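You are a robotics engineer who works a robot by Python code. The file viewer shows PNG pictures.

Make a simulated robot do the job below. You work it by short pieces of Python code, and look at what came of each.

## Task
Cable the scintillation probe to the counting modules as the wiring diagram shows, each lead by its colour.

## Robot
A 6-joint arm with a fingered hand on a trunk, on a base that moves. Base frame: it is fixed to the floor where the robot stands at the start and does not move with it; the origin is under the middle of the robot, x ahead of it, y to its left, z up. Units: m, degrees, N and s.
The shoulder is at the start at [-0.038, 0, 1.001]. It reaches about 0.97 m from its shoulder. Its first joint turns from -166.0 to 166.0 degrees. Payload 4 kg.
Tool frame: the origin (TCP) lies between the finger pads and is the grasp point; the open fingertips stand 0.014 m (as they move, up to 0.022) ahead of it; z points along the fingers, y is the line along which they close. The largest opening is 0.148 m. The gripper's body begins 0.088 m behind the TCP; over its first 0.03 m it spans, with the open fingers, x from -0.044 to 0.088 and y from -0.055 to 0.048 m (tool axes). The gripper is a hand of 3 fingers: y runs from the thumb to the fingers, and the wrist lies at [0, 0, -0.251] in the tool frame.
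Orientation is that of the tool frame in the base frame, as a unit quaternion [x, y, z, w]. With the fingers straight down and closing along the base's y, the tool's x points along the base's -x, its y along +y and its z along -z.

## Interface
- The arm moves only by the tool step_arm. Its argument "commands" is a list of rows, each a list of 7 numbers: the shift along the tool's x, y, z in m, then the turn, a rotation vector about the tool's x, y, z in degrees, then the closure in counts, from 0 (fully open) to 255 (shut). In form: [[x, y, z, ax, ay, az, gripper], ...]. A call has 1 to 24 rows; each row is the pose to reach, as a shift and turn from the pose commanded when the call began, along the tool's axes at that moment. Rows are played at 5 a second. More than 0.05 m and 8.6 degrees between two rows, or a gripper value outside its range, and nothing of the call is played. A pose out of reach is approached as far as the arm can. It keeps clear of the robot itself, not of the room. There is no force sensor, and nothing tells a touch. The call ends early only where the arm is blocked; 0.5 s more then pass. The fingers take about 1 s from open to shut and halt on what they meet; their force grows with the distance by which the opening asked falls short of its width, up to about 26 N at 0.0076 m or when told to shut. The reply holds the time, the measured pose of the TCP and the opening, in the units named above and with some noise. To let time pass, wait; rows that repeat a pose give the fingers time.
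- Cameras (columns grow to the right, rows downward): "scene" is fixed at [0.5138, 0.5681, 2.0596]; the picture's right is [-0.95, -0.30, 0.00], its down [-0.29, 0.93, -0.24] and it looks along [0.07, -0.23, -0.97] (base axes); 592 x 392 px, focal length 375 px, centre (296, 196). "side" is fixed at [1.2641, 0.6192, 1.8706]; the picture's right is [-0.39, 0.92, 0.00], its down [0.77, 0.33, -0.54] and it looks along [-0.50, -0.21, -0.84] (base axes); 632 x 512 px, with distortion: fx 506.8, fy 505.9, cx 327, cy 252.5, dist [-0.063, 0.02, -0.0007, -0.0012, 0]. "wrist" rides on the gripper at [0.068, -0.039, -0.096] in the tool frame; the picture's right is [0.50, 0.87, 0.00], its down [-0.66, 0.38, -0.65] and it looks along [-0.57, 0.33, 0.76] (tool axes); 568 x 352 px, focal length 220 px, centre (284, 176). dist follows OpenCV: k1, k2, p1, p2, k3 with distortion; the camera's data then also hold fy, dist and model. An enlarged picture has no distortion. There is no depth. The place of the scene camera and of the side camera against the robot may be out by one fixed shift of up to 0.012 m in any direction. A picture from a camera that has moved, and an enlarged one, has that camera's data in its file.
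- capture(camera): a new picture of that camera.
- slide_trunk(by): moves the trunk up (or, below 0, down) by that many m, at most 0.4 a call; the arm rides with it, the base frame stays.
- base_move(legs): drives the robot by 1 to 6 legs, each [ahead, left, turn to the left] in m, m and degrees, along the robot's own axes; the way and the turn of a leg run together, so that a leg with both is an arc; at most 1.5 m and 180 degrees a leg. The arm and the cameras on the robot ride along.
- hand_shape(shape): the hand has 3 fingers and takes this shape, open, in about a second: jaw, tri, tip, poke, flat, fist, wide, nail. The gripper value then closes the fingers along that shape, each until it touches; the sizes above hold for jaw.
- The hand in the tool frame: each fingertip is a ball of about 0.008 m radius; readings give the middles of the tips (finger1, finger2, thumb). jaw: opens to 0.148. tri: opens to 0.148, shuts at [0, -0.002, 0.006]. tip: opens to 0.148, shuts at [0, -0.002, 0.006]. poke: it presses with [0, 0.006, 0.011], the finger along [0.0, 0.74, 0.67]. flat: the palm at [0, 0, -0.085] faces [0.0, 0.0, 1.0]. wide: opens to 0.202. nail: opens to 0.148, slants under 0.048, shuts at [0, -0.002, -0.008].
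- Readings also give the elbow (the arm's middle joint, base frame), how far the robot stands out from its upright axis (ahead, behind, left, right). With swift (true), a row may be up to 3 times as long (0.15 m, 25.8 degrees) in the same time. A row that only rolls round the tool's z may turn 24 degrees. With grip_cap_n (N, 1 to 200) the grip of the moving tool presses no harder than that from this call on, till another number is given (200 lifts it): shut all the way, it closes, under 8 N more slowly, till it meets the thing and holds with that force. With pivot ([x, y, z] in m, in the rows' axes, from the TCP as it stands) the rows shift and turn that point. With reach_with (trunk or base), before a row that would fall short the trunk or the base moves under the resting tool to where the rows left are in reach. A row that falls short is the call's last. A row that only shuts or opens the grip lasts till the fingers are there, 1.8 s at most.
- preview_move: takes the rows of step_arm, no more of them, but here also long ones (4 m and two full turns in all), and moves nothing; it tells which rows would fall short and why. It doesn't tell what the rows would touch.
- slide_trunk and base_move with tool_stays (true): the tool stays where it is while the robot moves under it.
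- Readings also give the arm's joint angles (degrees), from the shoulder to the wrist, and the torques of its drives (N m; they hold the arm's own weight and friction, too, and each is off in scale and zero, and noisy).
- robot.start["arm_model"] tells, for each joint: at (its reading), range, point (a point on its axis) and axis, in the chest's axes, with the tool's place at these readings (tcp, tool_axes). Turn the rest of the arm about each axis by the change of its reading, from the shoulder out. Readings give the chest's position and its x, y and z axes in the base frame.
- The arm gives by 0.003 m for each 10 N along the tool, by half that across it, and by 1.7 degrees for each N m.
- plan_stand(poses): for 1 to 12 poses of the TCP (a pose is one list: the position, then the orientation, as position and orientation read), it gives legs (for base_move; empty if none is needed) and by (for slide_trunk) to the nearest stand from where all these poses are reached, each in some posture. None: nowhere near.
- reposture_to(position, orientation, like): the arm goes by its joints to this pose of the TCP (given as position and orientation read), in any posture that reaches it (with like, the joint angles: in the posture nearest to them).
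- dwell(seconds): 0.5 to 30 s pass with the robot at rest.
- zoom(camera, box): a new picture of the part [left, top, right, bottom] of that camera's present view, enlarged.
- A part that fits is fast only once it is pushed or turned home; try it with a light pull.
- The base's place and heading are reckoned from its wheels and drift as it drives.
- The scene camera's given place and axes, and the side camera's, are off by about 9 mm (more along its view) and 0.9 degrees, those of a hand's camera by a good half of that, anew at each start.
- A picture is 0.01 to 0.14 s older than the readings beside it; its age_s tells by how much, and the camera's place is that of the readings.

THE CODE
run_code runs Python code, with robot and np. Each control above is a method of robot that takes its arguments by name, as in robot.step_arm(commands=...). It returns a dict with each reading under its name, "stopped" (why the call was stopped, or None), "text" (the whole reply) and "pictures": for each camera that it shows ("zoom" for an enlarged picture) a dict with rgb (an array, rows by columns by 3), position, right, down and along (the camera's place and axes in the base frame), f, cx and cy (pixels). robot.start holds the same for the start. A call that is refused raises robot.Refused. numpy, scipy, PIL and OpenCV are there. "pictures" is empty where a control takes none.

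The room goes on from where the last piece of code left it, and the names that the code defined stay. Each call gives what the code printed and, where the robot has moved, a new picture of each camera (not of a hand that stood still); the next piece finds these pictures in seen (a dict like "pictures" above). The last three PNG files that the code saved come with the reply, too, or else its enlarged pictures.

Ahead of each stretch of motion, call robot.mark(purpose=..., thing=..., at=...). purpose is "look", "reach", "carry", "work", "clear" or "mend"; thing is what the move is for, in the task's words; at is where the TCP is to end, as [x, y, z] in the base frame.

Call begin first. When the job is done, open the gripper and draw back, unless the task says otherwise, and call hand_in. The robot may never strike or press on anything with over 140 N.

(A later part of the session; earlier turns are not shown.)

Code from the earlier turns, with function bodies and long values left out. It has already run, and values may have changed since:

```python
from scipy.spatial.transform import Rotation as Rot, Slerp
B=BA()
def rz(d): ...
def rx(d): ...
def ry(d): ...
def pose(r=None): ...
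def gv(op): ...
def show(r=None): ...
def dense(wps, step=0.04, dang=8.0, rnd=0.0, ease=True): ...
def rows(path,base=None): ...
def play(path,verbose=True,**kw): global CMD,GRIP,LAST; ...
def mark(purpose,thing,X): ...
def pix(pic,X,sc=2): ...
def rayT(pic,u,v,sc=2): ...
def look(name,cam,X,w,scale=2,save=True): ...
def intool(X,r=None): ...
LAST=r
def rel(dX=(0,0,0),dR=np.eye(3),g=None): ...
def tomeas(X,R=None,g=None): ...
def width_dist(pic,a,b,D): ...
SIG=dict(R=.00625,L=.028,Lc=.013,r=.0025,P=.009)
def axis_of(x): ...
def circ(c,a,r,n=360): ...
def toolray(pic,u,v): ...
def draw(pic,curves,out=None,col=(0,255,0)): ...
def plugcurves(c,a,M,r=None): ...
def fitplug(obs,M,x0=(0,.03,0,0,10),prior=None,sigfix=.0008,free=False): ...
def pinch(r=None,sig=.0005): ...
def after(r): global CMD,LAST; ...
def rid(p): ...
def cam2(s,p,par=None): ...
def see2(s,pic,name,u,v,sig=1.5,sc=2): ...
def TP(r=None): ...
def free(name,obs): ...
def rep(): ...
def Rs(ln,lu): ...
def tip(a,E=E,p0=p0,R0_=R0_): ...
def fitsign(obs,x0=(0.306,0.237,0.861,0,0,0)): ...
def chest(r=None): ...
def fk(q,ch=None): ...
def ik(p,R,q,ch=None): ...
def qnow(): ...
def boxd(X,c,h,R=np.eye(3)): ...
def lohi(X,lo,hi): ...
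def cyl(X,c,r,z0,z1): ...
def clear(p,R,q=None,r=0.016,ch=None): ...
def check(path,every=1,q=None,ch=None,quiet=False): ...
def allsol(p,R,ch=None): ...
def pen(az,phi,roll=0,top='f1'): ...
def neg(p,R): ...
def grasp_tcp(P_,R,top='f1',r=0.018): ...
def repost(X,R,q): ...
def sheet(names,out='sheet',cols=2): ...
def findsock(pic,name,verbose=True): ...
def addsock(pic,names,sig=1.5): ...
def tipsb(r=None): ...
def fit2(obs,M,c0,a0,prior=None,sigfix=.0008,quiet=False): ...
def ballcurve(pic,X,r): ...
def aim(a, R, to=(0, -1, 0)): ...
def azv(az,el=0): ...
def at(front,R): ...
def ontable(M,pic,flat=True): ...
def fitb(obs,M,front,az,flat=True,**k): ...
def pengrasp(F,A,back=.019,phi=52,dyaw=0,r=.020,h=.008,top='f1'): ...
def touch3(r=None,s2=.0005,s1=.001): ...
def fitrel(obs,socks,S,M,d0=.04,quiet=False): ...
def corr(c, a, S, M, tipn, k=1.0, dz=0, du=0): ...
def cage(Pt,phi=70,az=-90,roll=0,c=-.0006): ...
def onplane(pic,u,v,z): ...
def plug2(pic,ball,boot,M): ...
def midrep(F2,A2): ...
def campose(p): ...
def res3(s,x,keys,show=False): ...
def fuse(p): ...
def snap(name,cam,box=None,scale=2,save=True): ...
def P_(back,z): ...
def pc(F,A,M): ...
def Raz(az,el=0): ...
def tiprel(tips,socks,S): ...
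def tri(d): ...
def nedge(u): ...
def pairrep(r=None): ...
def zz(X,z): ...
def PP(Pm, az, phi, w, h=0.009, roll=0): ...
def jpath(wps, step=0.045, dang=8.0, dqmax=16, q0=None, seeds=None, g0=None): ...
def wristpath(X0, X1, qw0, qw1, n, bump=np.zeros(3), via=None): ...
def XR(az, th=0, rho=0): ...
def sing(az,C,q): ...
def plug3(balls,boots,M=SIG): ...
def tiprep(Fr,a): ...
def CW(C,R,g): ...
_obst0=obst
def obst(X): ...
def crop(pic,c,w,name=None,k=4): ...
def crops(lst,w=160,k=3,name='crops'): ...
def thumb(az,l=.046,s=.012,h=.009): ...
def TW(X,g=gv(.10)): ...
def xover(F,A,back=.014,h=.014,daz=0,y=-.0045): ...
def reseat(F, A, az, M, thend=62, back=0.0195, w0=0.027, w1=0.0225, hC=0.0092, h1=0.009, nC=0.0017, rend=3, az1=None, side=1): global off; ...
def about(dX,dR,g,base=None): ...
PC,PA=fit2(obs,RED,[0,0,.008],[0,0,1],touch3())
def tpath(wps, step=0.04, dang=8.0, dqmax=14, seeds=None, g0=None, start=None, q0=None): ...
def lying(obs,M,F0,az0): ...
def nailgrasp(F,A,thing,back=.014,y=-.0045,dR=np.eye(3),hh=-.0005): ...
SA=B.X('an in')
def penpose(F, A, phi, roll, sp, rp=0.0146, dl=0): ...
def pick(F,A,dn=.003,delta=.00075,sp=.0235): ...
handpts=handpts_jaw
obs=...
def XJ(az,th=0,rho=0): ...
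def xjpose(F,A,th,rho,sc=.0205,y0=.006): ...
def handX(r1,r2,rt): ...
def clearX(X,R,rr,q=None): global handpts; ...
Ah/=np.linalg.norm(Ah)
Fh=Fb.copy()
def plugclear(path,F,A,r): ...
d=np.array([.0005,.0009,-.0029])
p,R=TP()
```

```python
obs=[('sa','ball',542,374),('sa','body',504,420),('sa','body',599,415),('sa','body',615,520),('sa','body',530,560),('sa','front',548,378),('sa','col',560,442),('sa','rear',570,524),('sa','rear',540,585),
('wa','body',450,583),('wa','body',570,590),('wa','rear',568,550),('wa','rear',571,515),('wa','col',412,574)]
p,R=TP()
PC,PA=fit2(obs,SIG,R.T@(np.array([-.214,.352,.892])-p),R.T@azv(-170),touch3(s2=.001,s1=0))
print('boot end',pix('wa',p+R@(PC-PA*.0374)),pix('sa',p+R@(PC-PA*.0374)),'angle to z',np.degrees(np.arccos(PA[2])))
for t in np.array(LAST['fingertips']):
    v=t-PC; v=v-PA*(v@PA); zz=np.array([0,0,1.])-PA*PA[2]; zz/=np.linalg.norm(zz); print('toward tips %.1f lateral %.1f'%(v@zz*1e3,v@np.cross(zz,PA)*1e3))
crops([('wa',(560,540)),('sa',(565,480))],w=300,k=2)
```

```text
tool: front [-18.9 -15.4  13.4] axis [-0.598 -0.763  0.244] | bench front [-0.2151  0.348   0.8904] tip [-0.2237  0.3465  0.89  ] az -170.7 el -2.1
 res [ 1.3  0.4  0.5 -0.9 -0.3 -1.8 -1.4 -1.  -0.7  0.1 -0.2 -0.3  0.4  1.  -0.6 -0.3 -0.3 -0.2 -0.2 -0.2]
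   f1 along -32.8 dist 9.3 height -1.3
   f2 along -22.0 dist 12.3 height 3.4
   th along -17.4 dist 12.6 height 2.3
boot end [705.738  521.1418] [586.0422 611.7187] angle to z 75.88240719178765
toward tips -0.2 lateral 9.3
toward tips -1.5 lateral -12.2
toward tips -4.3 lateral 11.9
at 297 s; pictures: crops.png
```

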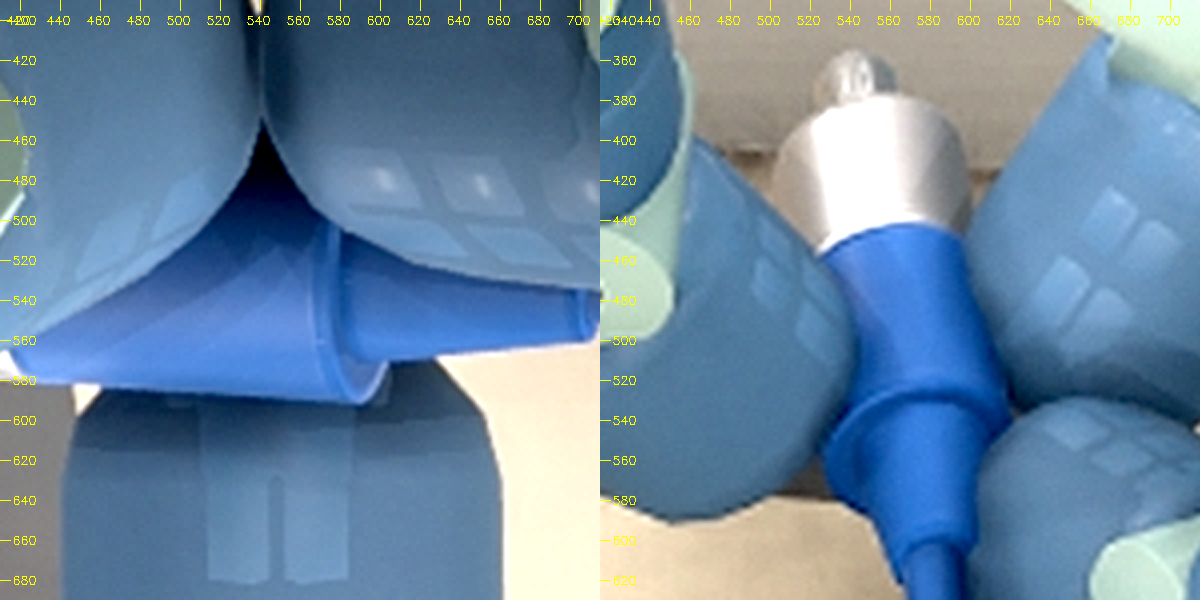

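```python
RR=(.009,.018,.0102)
def anpose(beta,gap,pitch,lam=0,PC_=None,PA_=None):
    # hand on the +u side; the plug's tip is gap before the hole; beta = slant of the plug, lam = its turn in the grip
    c=PC if PC_ is None else PC_; a=PA if PA_ is None else PA_
    k=np.cross(a,[0,0,1.]); k/=np.linalg.norm(k); L=Rot.from_rotvec(k*np.radians(lam)).as_matrix(); pv=c-a*.024
    c=pv+L@(c-pv); a=L@a; zz=np.cross(k,a)
    Mt=np.stack([a,zz,k],1); A_=np.array([0,-1.,0]); Z_=np.array([-np.cos(np.radians(pitch)),0,-np.sin(np.radians(pitch))]); K_=np.cross(A_,Z_)
    R=Rot.from_rotvec(-K_*np.radians(beta)).as_matrix()@np.stack([A_,Z_,K_],1)@Mt.T
    ball=SA+[0,gap+.0025,0]; return ball-R@(c+a*.0063),R
for beta,gap,lam in ((0,0,0),(5,0,0),(8,0,0),(11,0,0),(14,0,0),(8,-.004,0),(11,-.004,0),(0,-.005,10),(0,-.005,14),(0,-.005,18),(0,-.0088,14),(0,-.0088,18),(0,-.0088,21),(0,-.0088,24),(8,.006,0),(11,.006,0)):
    X,R=anpose(beta,gap,13,lam); c=clearX(X,R,RR); print(beta,gap,lam,'alpha %.0f'%np.degrees(np.arccos(-R[1,2])),X.round(3),R[:,2].round(2),{k:c[k] for k in ('table','bin','probe','diag')})
X,R=anpose(10,.004,13); print(R.round(2))
for sd in ([6,58,102,-125,65,-65],[6,58,102,55,-65,115]): print(ik(X,R,sd)[0].round(0))
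```

```text
0 0 0 alpha 76 [0.006 0.035 0.921] [-0.94 -0.24 -0.22] {'table': (13, 'f150'), 'bin': (-3, 'f270'), 'probe': (13, 'f30'), 'diag': (27, 'f270')}
5 0 0 alpha 71 [0.003 0.036 0.92 ] [-0.92 -0.33 -0.21] {'table': (12, 'f150'), 'bin': (2, 'f270'), 'probe': (8, 'f30'), 'diag': (29, 'f270')}
8 0 0 alpha 68 [0.001 0.036 0.92 ] [-0.9  -0.38 -0.21] {'table': (12, 'f150'), 'bin': (5, 'f270'), 'probe': (4, 'f30'), 'diag': (31, 'f270')}
11 0 0 alpha 65 [-0.     0.036  0.919] [-0.88 -0.42 -0.2 ] {'table': (11, 'f150'), 'bin': (8, 'f270'), 'probe': (0, 'f30'), 'diag': (33, 'f270')}
14 0 0 alpha 62 [-0.002  0.036  0.919] [-0.86 -0.47 -0.2 ] {'table': (11, 'f150'), 'bin': (11, 'f270'), 'probe': (-2, 'f30'), 'diag': (35, 'f270')}
8 -0.004 0 alpha 68 [0.001 0.032 0.92 ] [-0.9  -0.38 -0.21] {'table': (12, 'f150'), 'bin': (1, 'f270'), 'probe': (8, 'f30'), 'diag': (29, 'f270')}
11 -0.004 0 alpha 65 [-0.     0.032  0.919] [-0.88 -0.42 -0.2 ] {'table': (11, 'f150'), 'bin': (4, 'f270'), 'probe': (4, 'f30'), 'diag': (31, 'f270')}
0 -0.005 10 alpha 66 [0.005 0.031 0.92 ] [-0.89 -0.41 -0.21] {'table': (13, 'f150'), 'bin': (3, 'f270'), 'probe': (8, 'f30'), 'diag': (29, 'f270')}
0 -0.005 14 alpha 62 [0.005 0.032 0.92 ] [-0.86 -0.47 -0.2 ] {'table': (13, 'f150'), 'bin': (7, 'f270'), 'probe': (3, 'f30'), 'diag': (31, 'f270')}
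0 -0.005 18 alpha 58 [0.005 0.032 0.92 ] [-0.83 -0.53 -0.19] {'table': (12, 'f150'), 'bin': (12, 'f270'), 'probe': (-1, 'f30'), 'diag': (34, 'f270')}
0 -0.0088 14 alpha 62 [0.005 0.028 0.92 ] [-0.86 -0.47 -0.2 ] {'table': (13, 'f150'), 'bin': (4, 'f270'), 'probe': (7, 'f30'), 'diag': (29, 'f270')}
0 -0.0088 18 alpha 58 [0.005 0.028 0.92 ] [-0.83 -0.53 -0.19] {'table': (12, 'f150'), 'bin': (8, 'f270'), 'probe': (3, 'f30'), 'diag': (31, 'f270')}
0 -0.0088 21 alpha 55 [0.005 0.029 0.92 ] [-0.8  -0.58 -0.18] {'table': (12, 'f150'), 'bin': (10, 'f270'), 'probe': (-1, 'f30'), 'diag': (34, 'f270')}
0 -0.0088 24 alpha 52 [0.004 0.029 0.92 ] [-0.77 -0.62 -0.18] {'table': (12, 'f150'), 'bin': (11, 'f270'), 'probe': (-6, 'f30'), 'diag': (36, 'f270')}
8 0.006 0 alpha 68 [0.001 0.042 0.92 ] [-0.9  -0.38 -0.21] {'table': (12, 'f150'), 'bin': (11, 'f270'), 'probe': (0, 'f30'), 'diag': (35, 'f270')}
11 0.006 0 alpha 65 [-0.     0.042  0.919] [-0.88 -0.42 -0.2 ] {'table': (11, 'f150'), 'bin': (14, 'f270'), 'probe': (-5, 'f30'), 'diag': (37, 'f270')}
[[-0.42 -0.17 -0.89]
 [ 0.56  0.72 -0.41]
 [ 0.71 -0.67 -0.21]]
[   1.   60.   91. -108.   69.  -69.]
[  1.  60.  91.  72. -69. 111.]
at 297 s; pictures: none, as the robot has not moved
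```

```python
look('sa','side',[.04,.2,.87],200); look('ca','scene',[.04,.2,.87],200)
```

```text
at 297 s; pictures: sa.png, ca.png
```

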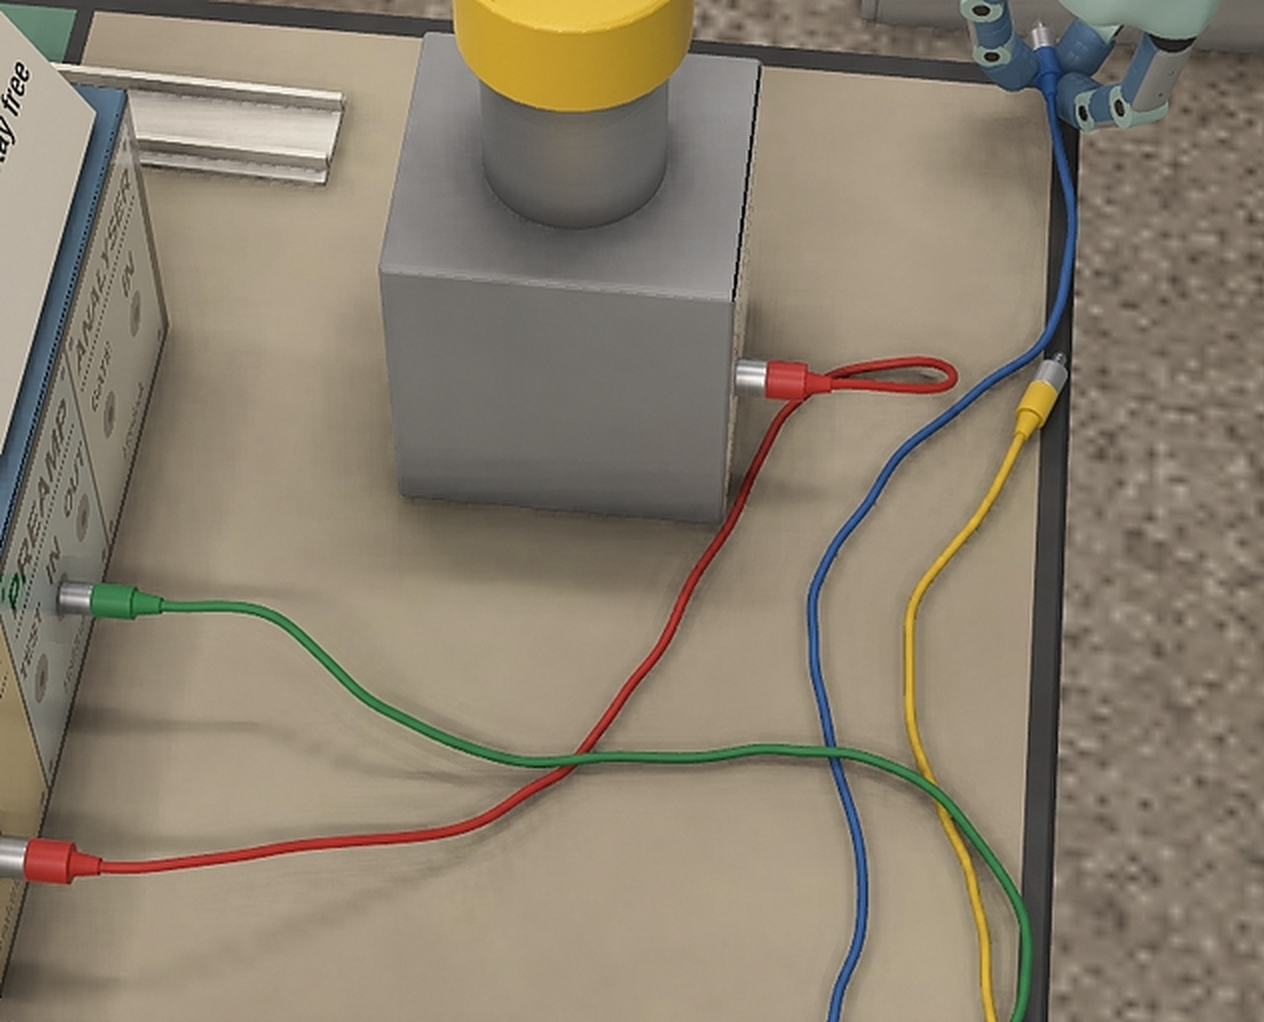

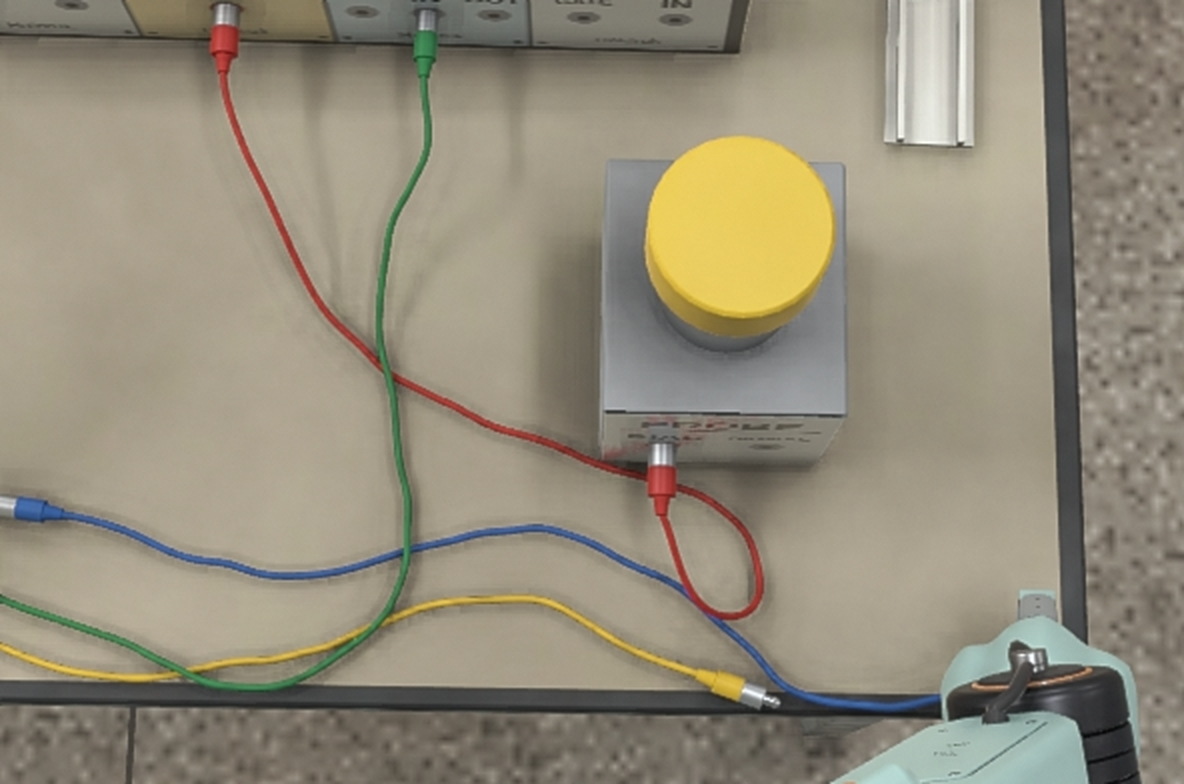

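```python
print('loop tip',tri({'sa':(953,377),'ca':(730,616)}))
for uv in ((765,660),(720,622),(680,587),(545,527)): print('blue',onplane('ca',*uv,.8625).round(3))
def curve3(ca_pts,sa_pts):
    out=[]; sa=np.array(sa_pts,float); t=np.linspace(0,len(sa)-1,300); S_=np.stack([np.interp(t,np.arange(len(sa)),sa[:,i]) for i in (0,1)],1)
    for uv in ca_pts:
        zs=np.linspace(.86,.95,91); P_=np.array([onplane('ca',*uv,z) for z in zs]); px=pix('sa',P_)
        d=np.linalg.norm(px[:,None]-S_[None],axis=2).min(1); out.append(P_[d.argmin()])
    return np.array(out)
GC=curve3([(425,76),(428,110),(427,150),(410,185),(393,220),(385,260),(380,320)],[(162,604),(235,606),(280,620),(320,655),(365,697),(430,727),(500,756),(560,762),(700,757)]); print(GC.round(3))
EXTRA={'green':(np.vstack([[[.1355,n_,.9137] for n_ in np.arange(0,.03,.004)],[[.1355,.034,.9137]]]),.00625),'gcord':(np.array([[np.interp(t,np.arange(len(GC)),GC[:,i]) for i in range(3)] for t in np.linspace(0,len(GC)-1,40)]),.0023)}
def obst(X):
    o=_obst0(X); o['table']=lohi(X,[-.2255,-.52,.82],[1.14,.3705,.860])
    for k,(P_,r_) in EXTRA.items(): o[k]=np.linalg.norm(X[:,None]-P_[None],axis=2).min(1)-r_
    return o
for pitch in (13,17,21,25):
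  for beta,gap,lam in ((6,0,0),(0,-.0088,14)):
    X,R=anpose(beta,gap,pitch,lam); c=clearX(X,R,RR); print(pitch,beta,gap,lam,{k:c[k] for k in ('table','bin','probe','green','gcord')})
```

```text
loop tip (array([-0.0342,  0.3211,  0.8788]), [np.float64(0.3), np.float64(0.3)])
blue [-0.054  0.342  0.862]
blue [-0.03   0.322  0.862]
blue [-0.008  0.304  0.862]
blue [0.065 0.274 0.862]
[[0.136 0.037 0.916]
 [0.133 0.056 0.915]
 [0.133 0.077 0.911]
 [0.142 0.095 0.904]
 [0.152 0.112 0.894]
 [0.156 0.133 0.886]
 [0.158 0.163 0.871]]
13 6 0 0 {'table': (12, 'f150'), 'bin': (3, 'f270'), 'probe': (7, 'f30'), 'green': (5, 'palm'), 'gcord': (-8, 'palm')}
13 0 -0.0088 14 {'table': (13, 'f150'), 'bin': (4, 'f270'), 'probe': (7, 'f30'), 'green': (11, 'palm'), 'gcord': (-6, 'palm')}
17 6 0 0 {'table': (16, 'f150'), 'bin': (3, 'f270'), 'probe': (6, 'f30'), 'green': (9, 'palm'), 'gcord': (-2, 'palm')}
17 0 -0.0088 14 {'table': (16, 'f150'), 'bin': (4, 'f270'), 'probe': (6, 'f30'), 'green': (16, 'palm'), 'gcord': (1, 'palm')}
21 6 0 0 {'table': (20, 'f150'), 'bin': (3, 'f270'), 'probe': (5, 'f30'), 'green': (15, 'palm'), 'gcord': (4, 'palm')}
21 0 -0.0088 14 {'table': (20, 'f150'), 'bin': (4, 'f270'), 'probe': (6, 'f30'), 'green': (20, 'palm'), 'gcord': (7, 'palm')}
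25 6 0 0 {'table': (23, 'f150'), 'bin': (3, 'f270'), 'probe': (5, 'f30'), 'green': (22, 'palm'), 'gcord': (12, 'palm')}
25 0 -0.0088 14 {'table': (24, 'f150'), 'bin': (4, 'f270'), 'probe': (4, 'f30'), 'green': (25, 'palm'), 'gcord': (14, 'palm')}
at 297 s; pictures: none, as the robot has not moved
```

```python
def byjoints(X,w):
    r_=wristpath(np.array(X,float),np.array(X,float),np.array(w,float),np.array(w,float),[0])[0]; return r_
off=np.array([0,.001,.0025])
XF,RF=anpose(6,.0045,21); XF=XF+off; qF,_=ik(XF,RF,[1,60,91,-108,69,-69]); print(XF,qF.round(0))
mids=[([-.172,.356,.945],[-150,-14,40]),([-.10,.365,1.015],[-145,-12,42]),([.015,.36,1.035],[-135,-4,38]),([.105,.285,1.035],[-125,16,10]),([.115,.16,1.015],[-115,42,-35])]
wps=[];seeds={}
for i,(X,w) in enumerate(mids):
    r_=byjoints(X,w); wps.append((r_[0],r_[1],255)); seeds[i]=r_[2]; a_=r_[1]@PA; print(r_[2].round(0),'z',r_[1][:,2].round(2),'plug',a_.round(2))
wps+=[(XF+[.058,.030,.055],rx(0)@RF,255),(XF+[.022,.007,.014],RF,255)]; seeds[5]=qF
path=tpath(wps,step=.03,dang=7,seeds=seeds,dqmax=11)
o_=handpts; handpts=lambda r: handX(*RR); check(path,2); handpts=o_
```

```text
[0.0016 0.0412 0.9226] [   1.   56.   90. -100.   63.  -73.]
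[  54.   26.  120. -150.  -14.   40.] z [-0.23 -0.23 -0.95] plug [-0.99 -0.15  0.01]
[  50.    9.  133. -145.  -12.   42.] z [-0.27 -0.3  -0.91] plug [-0.99 -0.11  0.07]
[  36.   -5.  148. -135.   -4.   38.] z [-0.28 -0.4  -0.87] plug [-0.97 -0.22  0.13]
[  10.   -1.  149. -125.   16.   10.] z [-0.32 -0.53 -0.78] plug [-0.58 -0.71  0.41]
[  -4.   21.  132. -115.   42.  -35.] z [-0.56 -0.58 -0.59] plug [ 0.13 -0.92  0.37]
0 [-0.186  0.359  0.914] [  55.   32.  116. -150.  -14.   39.] dq 3 
2 [-0.158  0.357  0.966] [  54.   22.  123. -150.  -14.   41.] dq 5 
4 [-0.116  0.364  1.007] [  52.   12.  131. -146.  -13.   42.] dq 5 
6 [-0.06   0.364  1.026] [  47.    4.  139. -142.  -10.   41.] dq 4 
8 [-0.002  0.361  1.034] [  39.   -3.  146. -137.   -6.   39.] dq 4 BAD
9 [0.028 0.357 1.035] [  33.   -6.  149. -134.   -2.   37.] dq 5 BAD
10 [0.051 0.347 1.035] [  28.   -6.  151. -132.    1.   32.] dq 6 BAD
11 [0.068 0.335 1.035] [  23.   -6.  151. -130.    4.   28.] dq 5 BAD
12 [0.083 0.321 1.035] [  19.   -5.  151. -129.    8.   23.] dq 5 BAD
13 [0.094 0.307 1.035] [  15.   -4.  151. -127.   11.   18.] dq 5 BAD
14 [0.103 0.292 1.035] [  11.   -2.  150. -126.   14.   13.] dq 5 BAD
15 [0.106 0.276 1.035] [   8.   -0.  148. -124.   18.    7.] dq 6 BAD
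16 [0.109 0.259 1.034] [   6.    3.  146. -123.   22.    1.] dq 6 BAD
18 [0.112 0.225 1.029] [   2.    9.  142. -120.   28.  -11.] dq 6 
20 [0.114 0.19  1.022] [  -1.   15.  137. -118.   35.  -24.] dq 6 
22 [0.115 0.156 1.014] [  -4.   22.  131. -114.   43.  -37.] dq 7 
24 [0.105 0.127 1.006] [  -6.   30.  123. -108.   52.  -51.] dq 7 
26 [0.085 0.098 0.994] [ -7.  39. 111. -99.  61. -66.] dq 7 
28 [0.049 0.063 0.968] [ -4.  49.  97. -95.  66. -74.] dq 6 
30 [0.024 0.048 0.937] [ -1.  54.  93. -98.  64. -74.] dq 1 
rows 31 max dq 8 {'table': (36, 'f150', 30), 'bin': (16, 'f270', 30), 'diag': (24, 'f270', 30), 'probe': (-1, 'f30', 30), 'sign': (91, 'wrist', 26), 'green': (25, 'palm', 30), 'gcord': (12, 'palm', 30)}
at 297 s; pictures: none, as the robot has not moved
```

```python
X0_,R0_=anpose(6,.0,21)
for du,dz in ((0,0),(.006,.003),(.012,.007),(.02,.014),(.03,.024),(.045,.04),(.06,.055)):
    best=None
    for dn in np.arange(-.004,.035,.001):
        for dyaw in (-8,-4,0,4):
            X=X0_+[du,dn,dz]; R=rz(dyaw)@R0_; c=clearX(X,R,RR); tip=(X+R@(PC+PA*.0088))[1]*1e3
            m=min(c['bin'][0],c['probe'][0],tip+1,c['gcord'][0]+4)
            if best is None or m>best[0]: best=(m,round(dn*1e3),dyaw,round(tip,1),c['bin'],c['probe'],c['gcord'])
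    print(du,dz,best)
```

```text
0 0 (5, 4, -4, np.float64(4.2), (5, 'f270'), (5, 'f30'), (2, 'palm'))
0.006 0.003 (5, 4, -4, np.float64(4.2), (5, 'f270'), (6, 'f30'), (3, 'palm'))
0.012 0.007 (6, 5, -4, np.float64(5.2), (6, 'f270'), (6, 'f30'), (5, 'palm'))
0.02 0.014 (7, 9, -8, np.float64(9.5), (7, 'f270'), (7, 'f30'), (6, 'palm'))
0.03 0.024 (11, 13, -8, np.float64(13.5), (11, 'f270'), (11, 'f30'), (13, 'f150'))
0.045 0.04 (17, 16, -4, np.float64(16.2), (18, 'f270'), (17, 'f30'), (19, 'f150'))
0.06 0.055 (26, 25, -8, np.float64(25.5), (30, 'f270'), (26, 'f30'), (22, 'f150'))
at 297 s; pictures: none, as the robot has not moved
```

```python
mids=[([-.172,.356,.945],[-150,-16,40]),([-.10,.365,1.015],[-150,-22,46]),([.015,.355,1.035],[-148,-28,46]),([.10,.265,1.035],[-138,-10,20]),([.108,.15,1.015],[-115,30,-38])]
wps=[];seeds={}
for i,(X,w) in enumerate(mids):
    r_=byjoints(X,w); wps.append((r_[0],r_[1],255)); seeds[i]=r_[2]; a_=r_[1]@PA; print(r_[2].round(0),'z',r_[1][:,2].round(2),'plug',a_.round(2))
wps+=[(X0_+off+[.06,.026,.056],rz(-6)@R0_,255),(X0_+off+[.04,.016,.035],rz(-7)@R0_,255),(X0_+off+[.025,.011,.019],rz(-7)@R0_,255)]; seeds[5]=qF
path=tpath(wps,step=.03,dang=7,seeds=seeds,dqmax=11)
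o_=handpts; handpts=lambda r: handX(*RR); check(path,2); handpts=o_
for X,R,g in path[-8:]: c=clearX(X,R,RR); print(X.round(3),c['bin'],c['probe'],c['diag'])
```

```text
[  55.   26.  119. -150.  -16.   40.] z [-0.2  -0.22 -0.95] plug [-0.99 -0.15 -0.01]
[  53.   11.  129. -150.  -22.   46.] z [-0.16 -0.27 -0.95] plug [-0.99 -0.12 -0.05]
[  43.    1.  137. -148.  -28.   46.] z [-0.02 -0.3  -0.95] plug [-0.95 -0.29 -0.15]
[  21.    1.  139. -138.  -10.   20.] z [-0.08 -0.45 -0.89] plug [-0.65 -0.74  0.16]
[   1.   19.  129. -115.   30.  -38.] z [-0.46 -0.57 -0.68] plug [ 0.1  -0.93  0.35]
0 [-0.186  0.359  0.913] [  55.   32.  116. -150.  -15.   39.] dq 3 
2 [-0.159  0.357  0.965] [  54.   23.  121. -150.  -17.   42.] dq 5 
4 [-0.118  0.364  1.006] [  53.   14.  127. -150.  -21.   45.] dq 4 
6 [-0.063  0.364  1.025] [  50.    7.  132. -150.  -25.   46.] dq 3 
8 [-0.005  0.358  1.034] [  45.    2.  135. -149.  -28.   46.] dq 3 
10 [0.048 0.338 1.035] [  37.   -0.  138. -146.  -25.   42.] dq 5 
12 [0.08  0.305 1.035] [  29.   -0.  139. -143.  -19.   33.] dq 5 
14 [0.099 0.271 1.035] [  22.    1.  139. -139.  -11.   22.] dq 6 
16 [0.103 0.238 1.034] [  17.    4.  138. -134.   -3.    9.] dq 7 
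18 [0.106 0.211 1.029] [  13.    7.  136. -129.    6.   -5.] dq 7 
20 [0.107 0.186 1.024] [   8.   11.  134. -124.   16.  -19.] dq 7 
22 [0.108 0.161 1.018] [   3.   16.  131. -118.   26.  -32.] dq 7 
24 [0.106 0.135 1.011] [  -1.   23.  126. -110.   37.  -46.] dq 7 
26 [0.097 0.111 1.004] [  -5.   31.  118. -102.   49.  -59.] dq 6 
28 [0.084 0.087 0.995] [ -7.  40. 106. -93.  61. -71.] dq 7 
30 [0.055 0.058 0.972] [ -5.  51.  90. -87.  69. -79.] dq 7 
32 [0.027 0.048 0.942] [ -2.  56.  86. -89.  68. -79.] dq 1 
rows 33 max dq 8 {'table': (37, 'tip', 0), 'bin': (10, 'f270', 32), 'diag': (17, 'f270', 32), 'probe': (7, 'f30', 32), 'sign': (90, 'wrist', 28), 'green': (22, 'palm', 32), 'gcord': (14, 'palm', 32)}
[0.102 0.123 1.008] (106, 'f270') (50, 'f30') (111, 'f270')
[0.097 0.111 1.004] (93, 'f270') (44, 'f30') (99, 'f270')
[0.091 0.1   1.   ] (81, 'f270') (38, 'f30') (87, 'f270')
[0.084 0.087 0.995] (68, 'f270') (32, 'f30') (74, 'f270')
[0.073 0.074 0.988] (49, 'f270') (28, 'f30') (55, 'f270')
[0.055 0.058 0.972] (27, 'f270') (20, 'f30') (33, 'f270')
[0.035 0.05  0.951] (13, 'f270') (12, 'f30') (19, 'f270')
[0.027 0.048 0.942] (10, 'f270') (7, 'f30') (17, 'f270')
at 297 s; pictures: none, as the robot has not moved
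```

```python
mark('carry','blue lead',X0_)
play(path[:17]); pairrep()
p,R=TP(); snap('wa','wrist',[204,90,364,189]); look('sa','side',[.06,.26,.92],220)
```

```text
t 300.6 stopped None TCP [0.102  0.2365 1.0313] z [-0.1325 -0.4993 -0.8562] yaz 16.1 w 0.0097
  cmd-meas mm [1.1735 1.9944 2.2001] deg [-0.1659  0.2627 -0.3255]
  tips [[0.0092, 0.0039, 0.0049], [-0.015, 0.0089, 0.0057], [0.0, -0.0095, 0.0049]] q [17.6, 4.3, 0.0, 137.3, -130.8, -3.0, 5.3] tau [-0.78, -12.78, -0.36, -4.63, 0.0, 0.29, 0.11]
h [162.1 170.1 169.9] pair dist 23.8 r [10.  17.4  9.5] z [4.9 5.7 4.9] w 0.0097
at 301 s; pictures: scene, wrist, side, wa.png, sa.png
```

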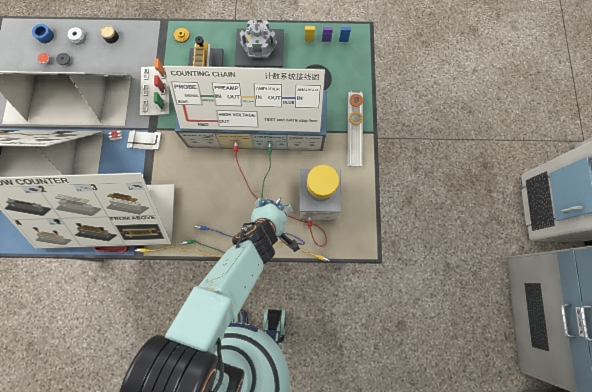

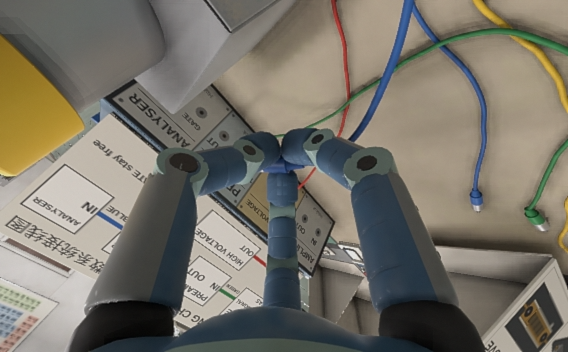

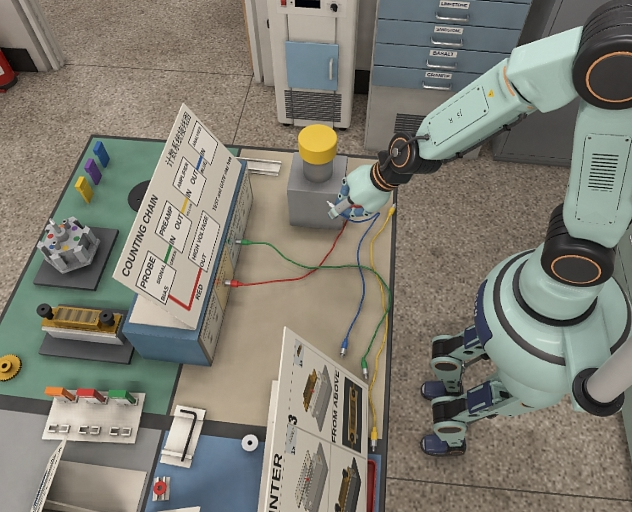

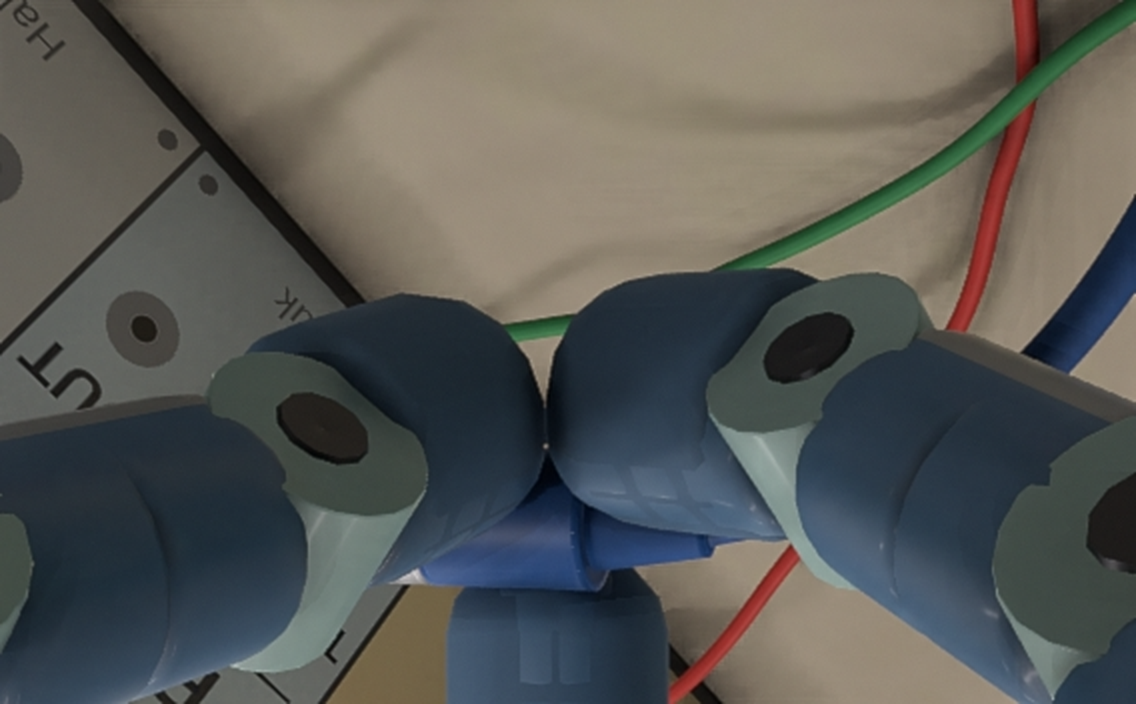

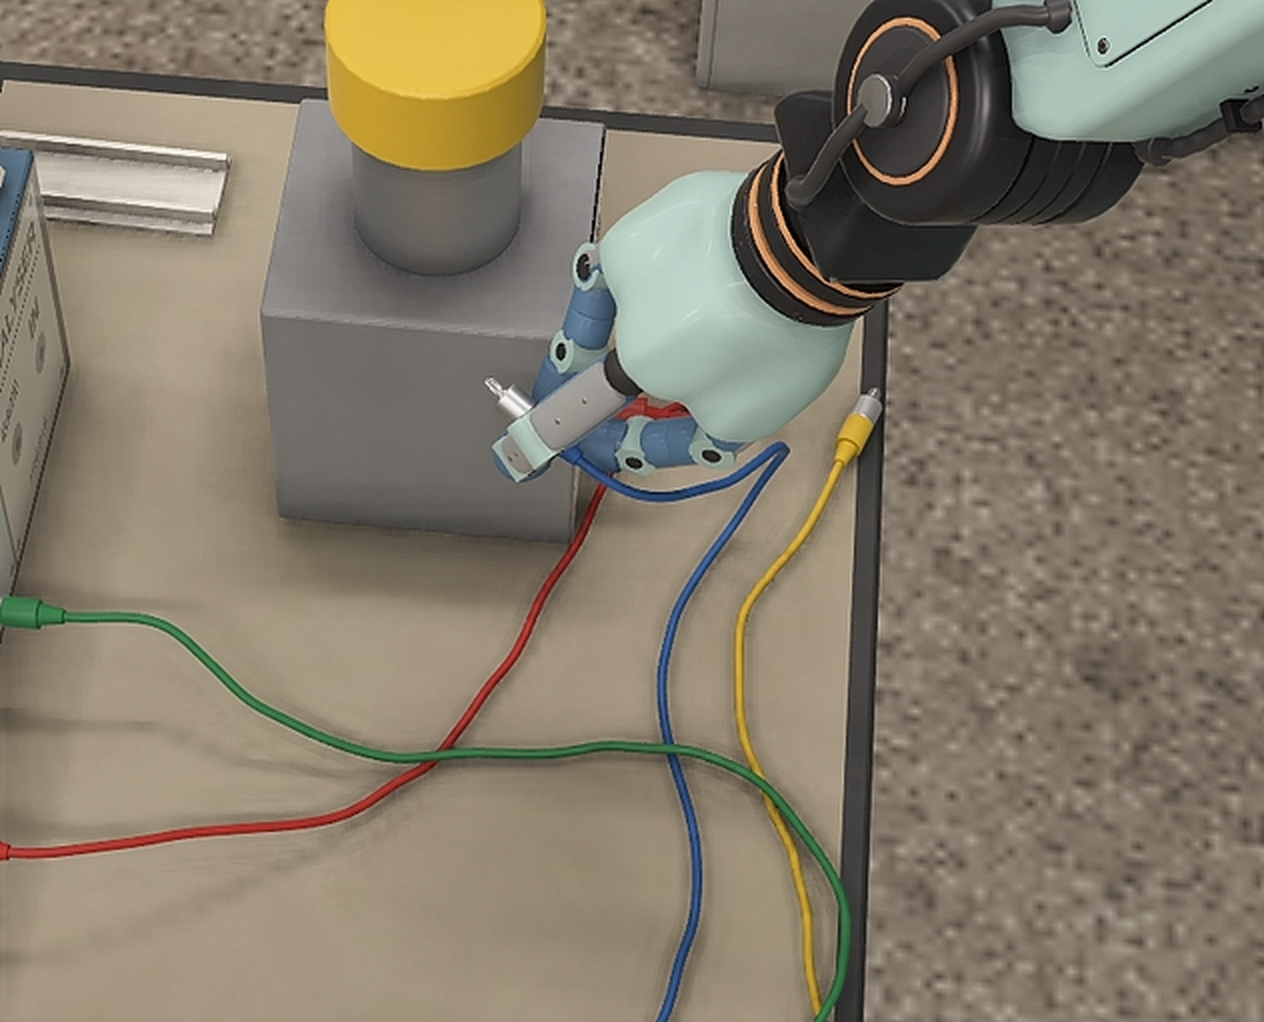

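```python
play(path[17:]); pairrep()
snap('wa','wrist',[164,60,384,196]); look('sa','side',SA+[.02,.05,0],110); look('ca','scene',SA+[.02,.05,0],90)
```

```text
t 305.0 stopped None TCP [0.0268 0.0466 0.94  ] z [-0.9114 -0.235  -0.3377] yaz 85.4 w 0.009
  cmd-meas mm [-0.2901  1.0516  1.5935] deg [-0.0196  0.0699 -0.0375]
  tips [[0.0078, 0.0033, 0.0044], [-0.015, 0.0089, 0.0057], [0.0, -0.0095, 0.0049]] q [-2.0, 56.2, 0.0, 85.9, -88.8, 67.5, -78.9] tau [-0.72, -27.49, -0.24, -4.03, -0.66, 0.55, 0.1]
h [81.4 62.2 84.7] pair dist 23.8 r [ 8.5 17.4  9.5] z [4.4 5.7 4.9] w 0.009
at 305 s; pictures: scene, wrist, side, wa.png, sa.png, ca.png
```

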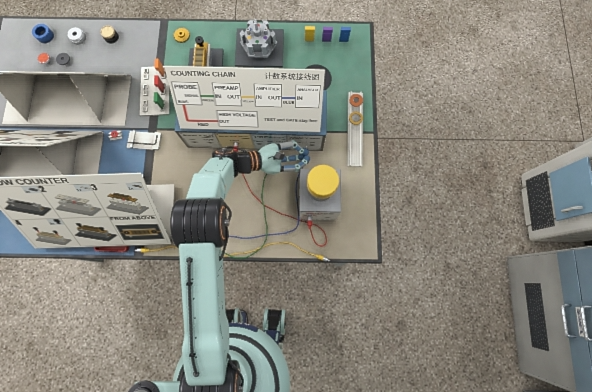

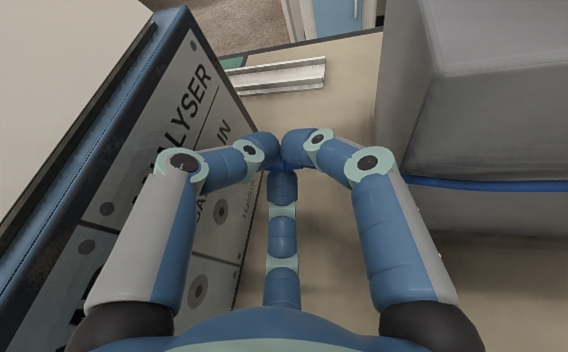

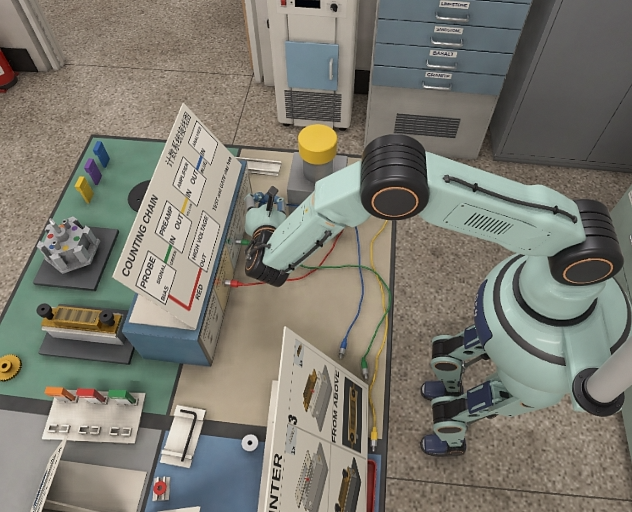

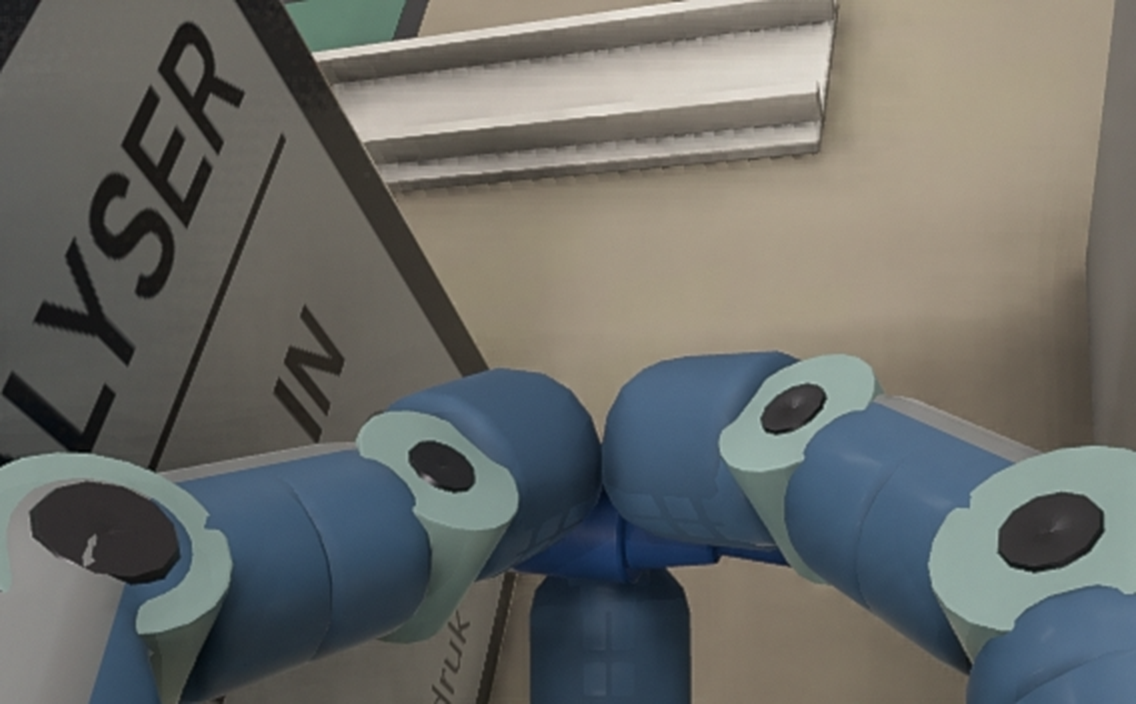

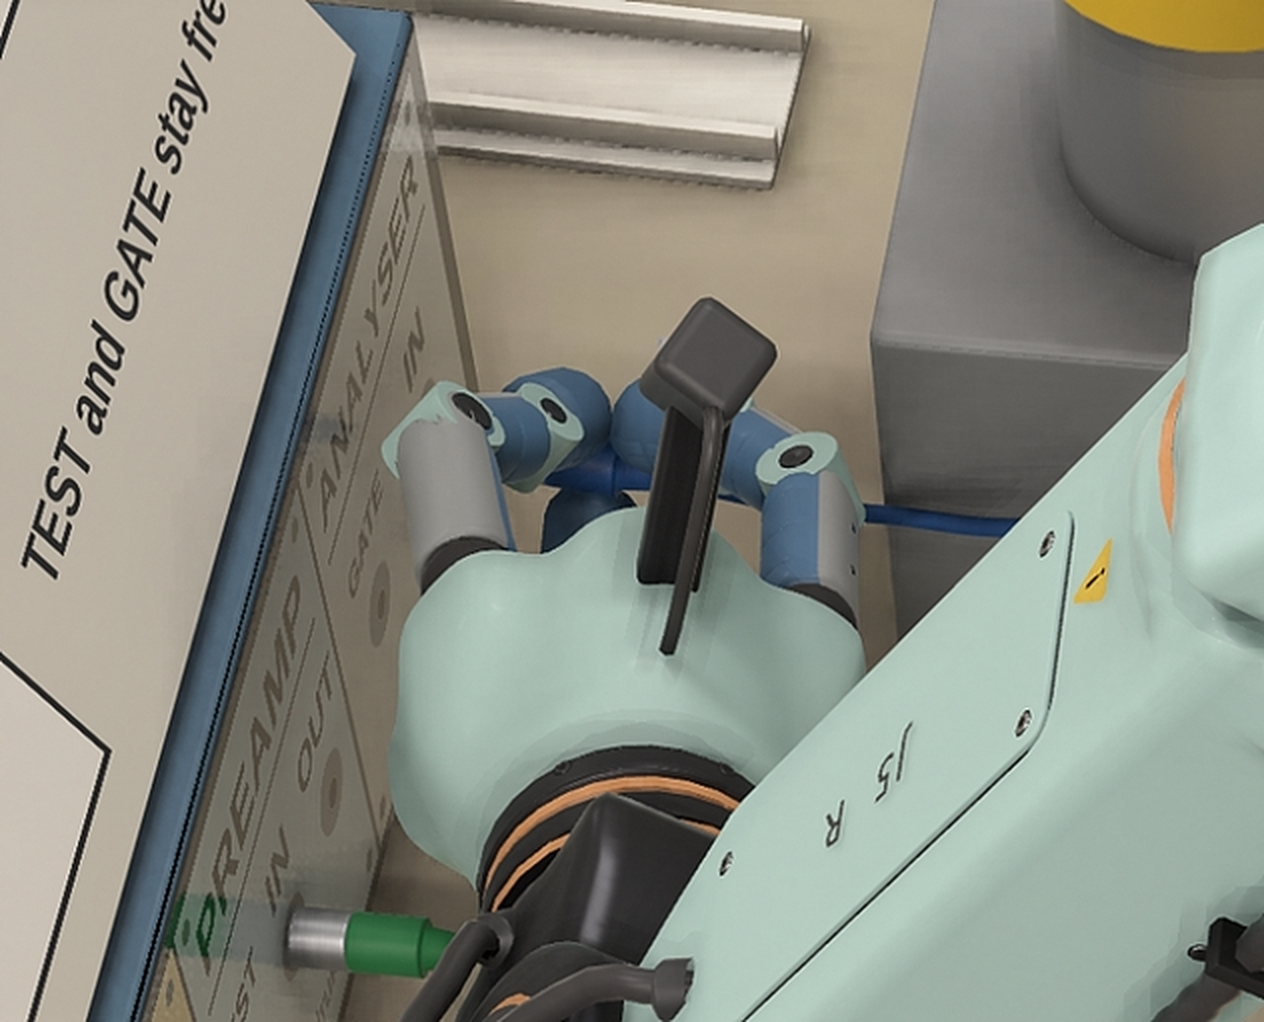

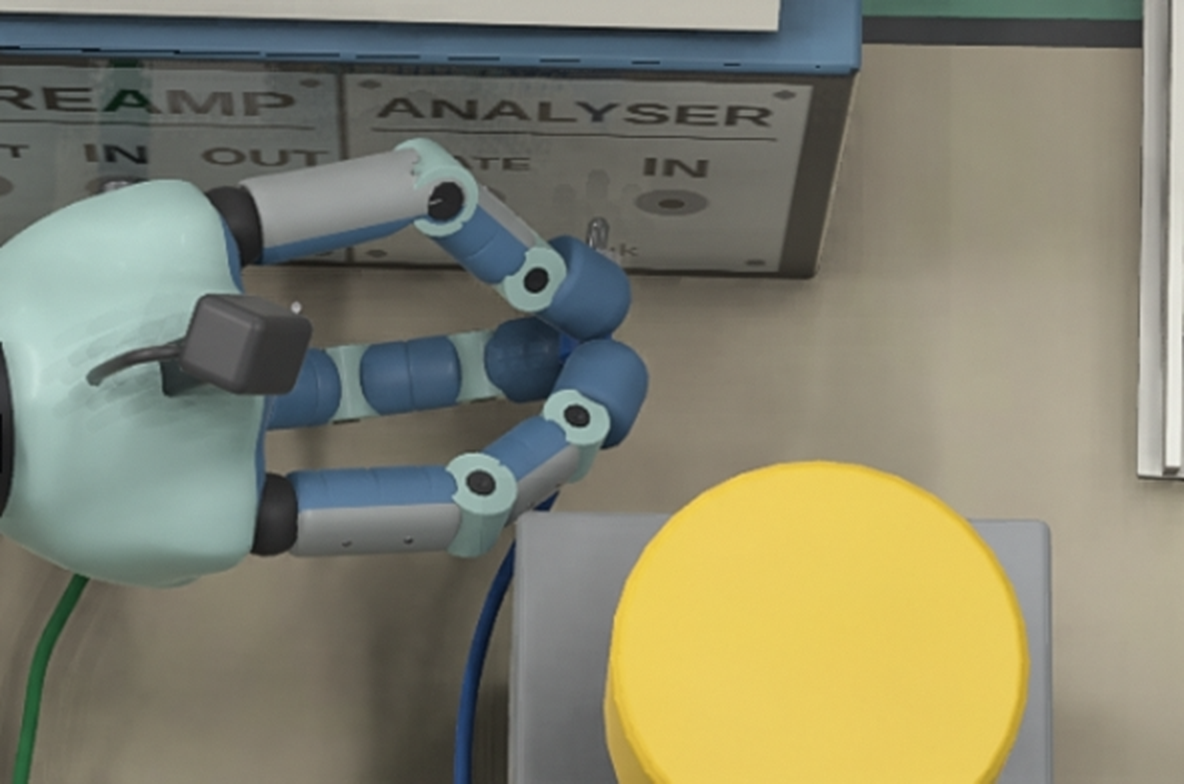

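```python
snap('wb','wrist',[214,120,354,207])
crops([('ca',(630,205))],w=180,k=6)
p,R=TP(); tipb=p+R@(PC+PA*.0063); print('ball by grip',((tipb-SA)*1e3).round(1))
mir=lambda x: x*[1,-1,1]
print('pred',pix('ca',tipb).round(0),'mirror',pix('ca',mir(tipb)).round(0),'socket',pix('ca',SA).round(0))
for s in (-.012,-.0272,-.0374): print(s,pix('wb',p+R@(PC+PA*s)).round(0),pix('sa',p+R@(PC+PA*s)).round(0))
print([k for k in B.par if k[:3] in ('an ','pre','gat')][:20])
```

```text
ball by grip [21.6 14.4 19.1]
pred [587. 226.] mirror [589. 114.] socket [674. 200.]
-0.012 [406. 341.] [547. 459.]
-0.0272 [593. 346.] [618. 469.]
-0.0374 [725. 351.] [666. 475.]
['pre in.0', 'pre out.0', 'gate.0']
at 305 s; pictures: wb.png, crops.png
```

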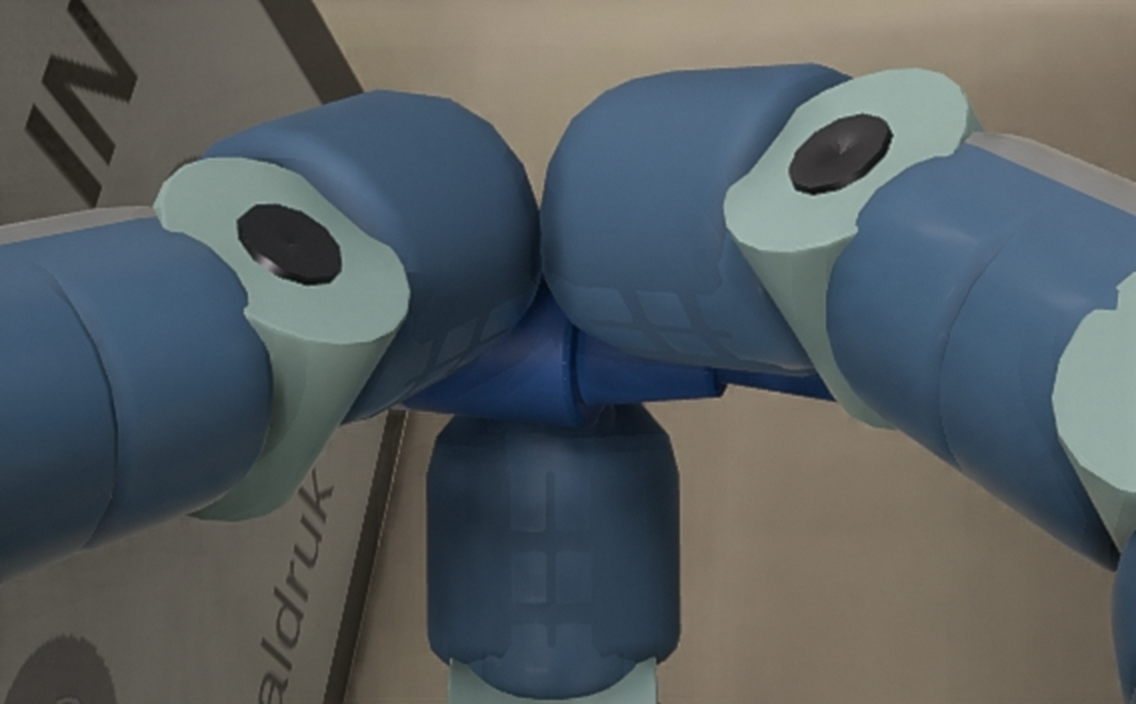

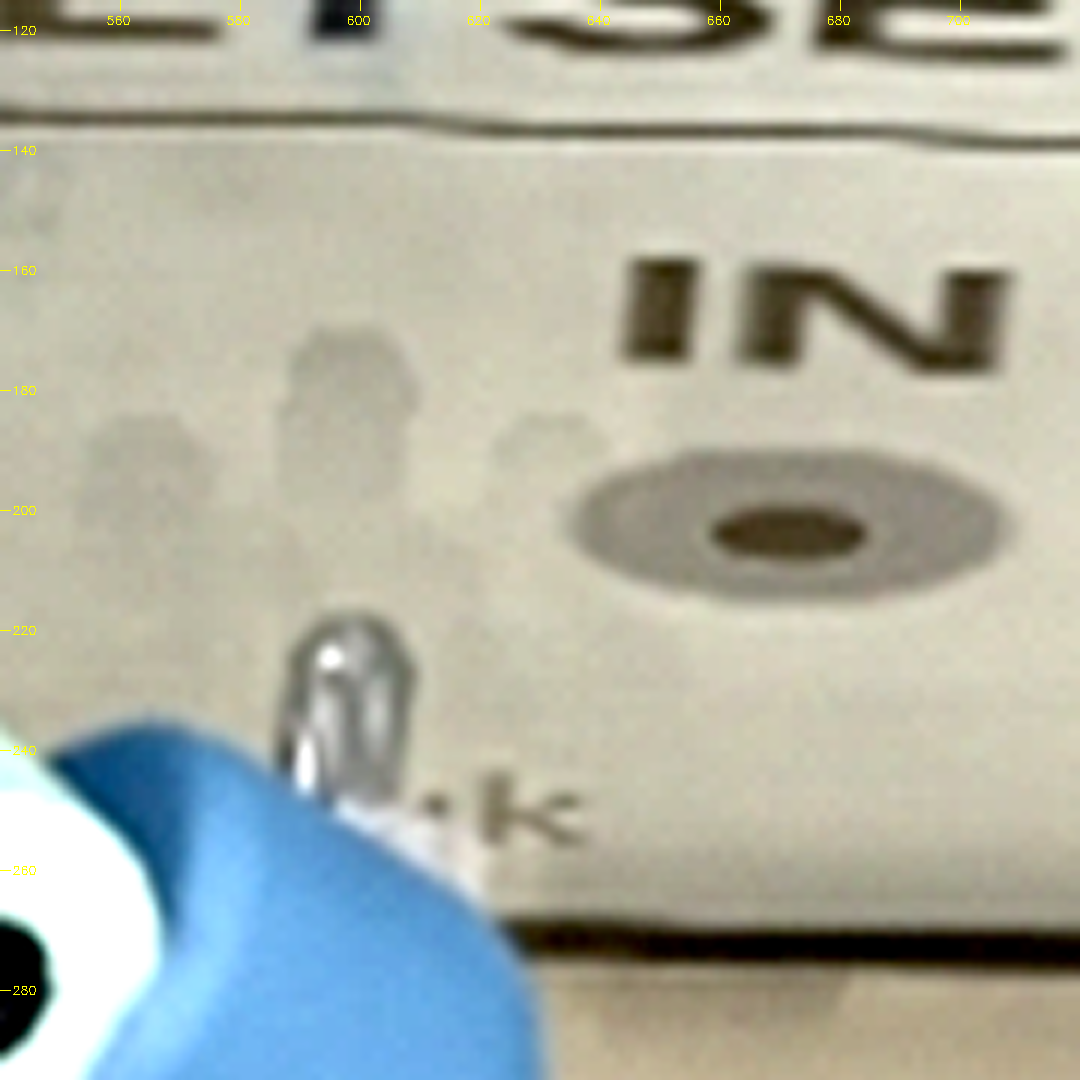

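```python
snap('wb','wrist',[194,120,354,219]); look('sb','side',SA+[.03,.03,0.01],70)
G=B.X('gate'); print(G,pix('wb',G).round(0),pix('sb',G).round(0),pix('wb',SA).round(0),pix('sb',SA).round(0))
```

```text
[0.0501 0.     0.9137] [197. 648.] [394. 655.] [319. 219.] [467. 368.]
at 305 s; pictures: wb.png, sb.png
```

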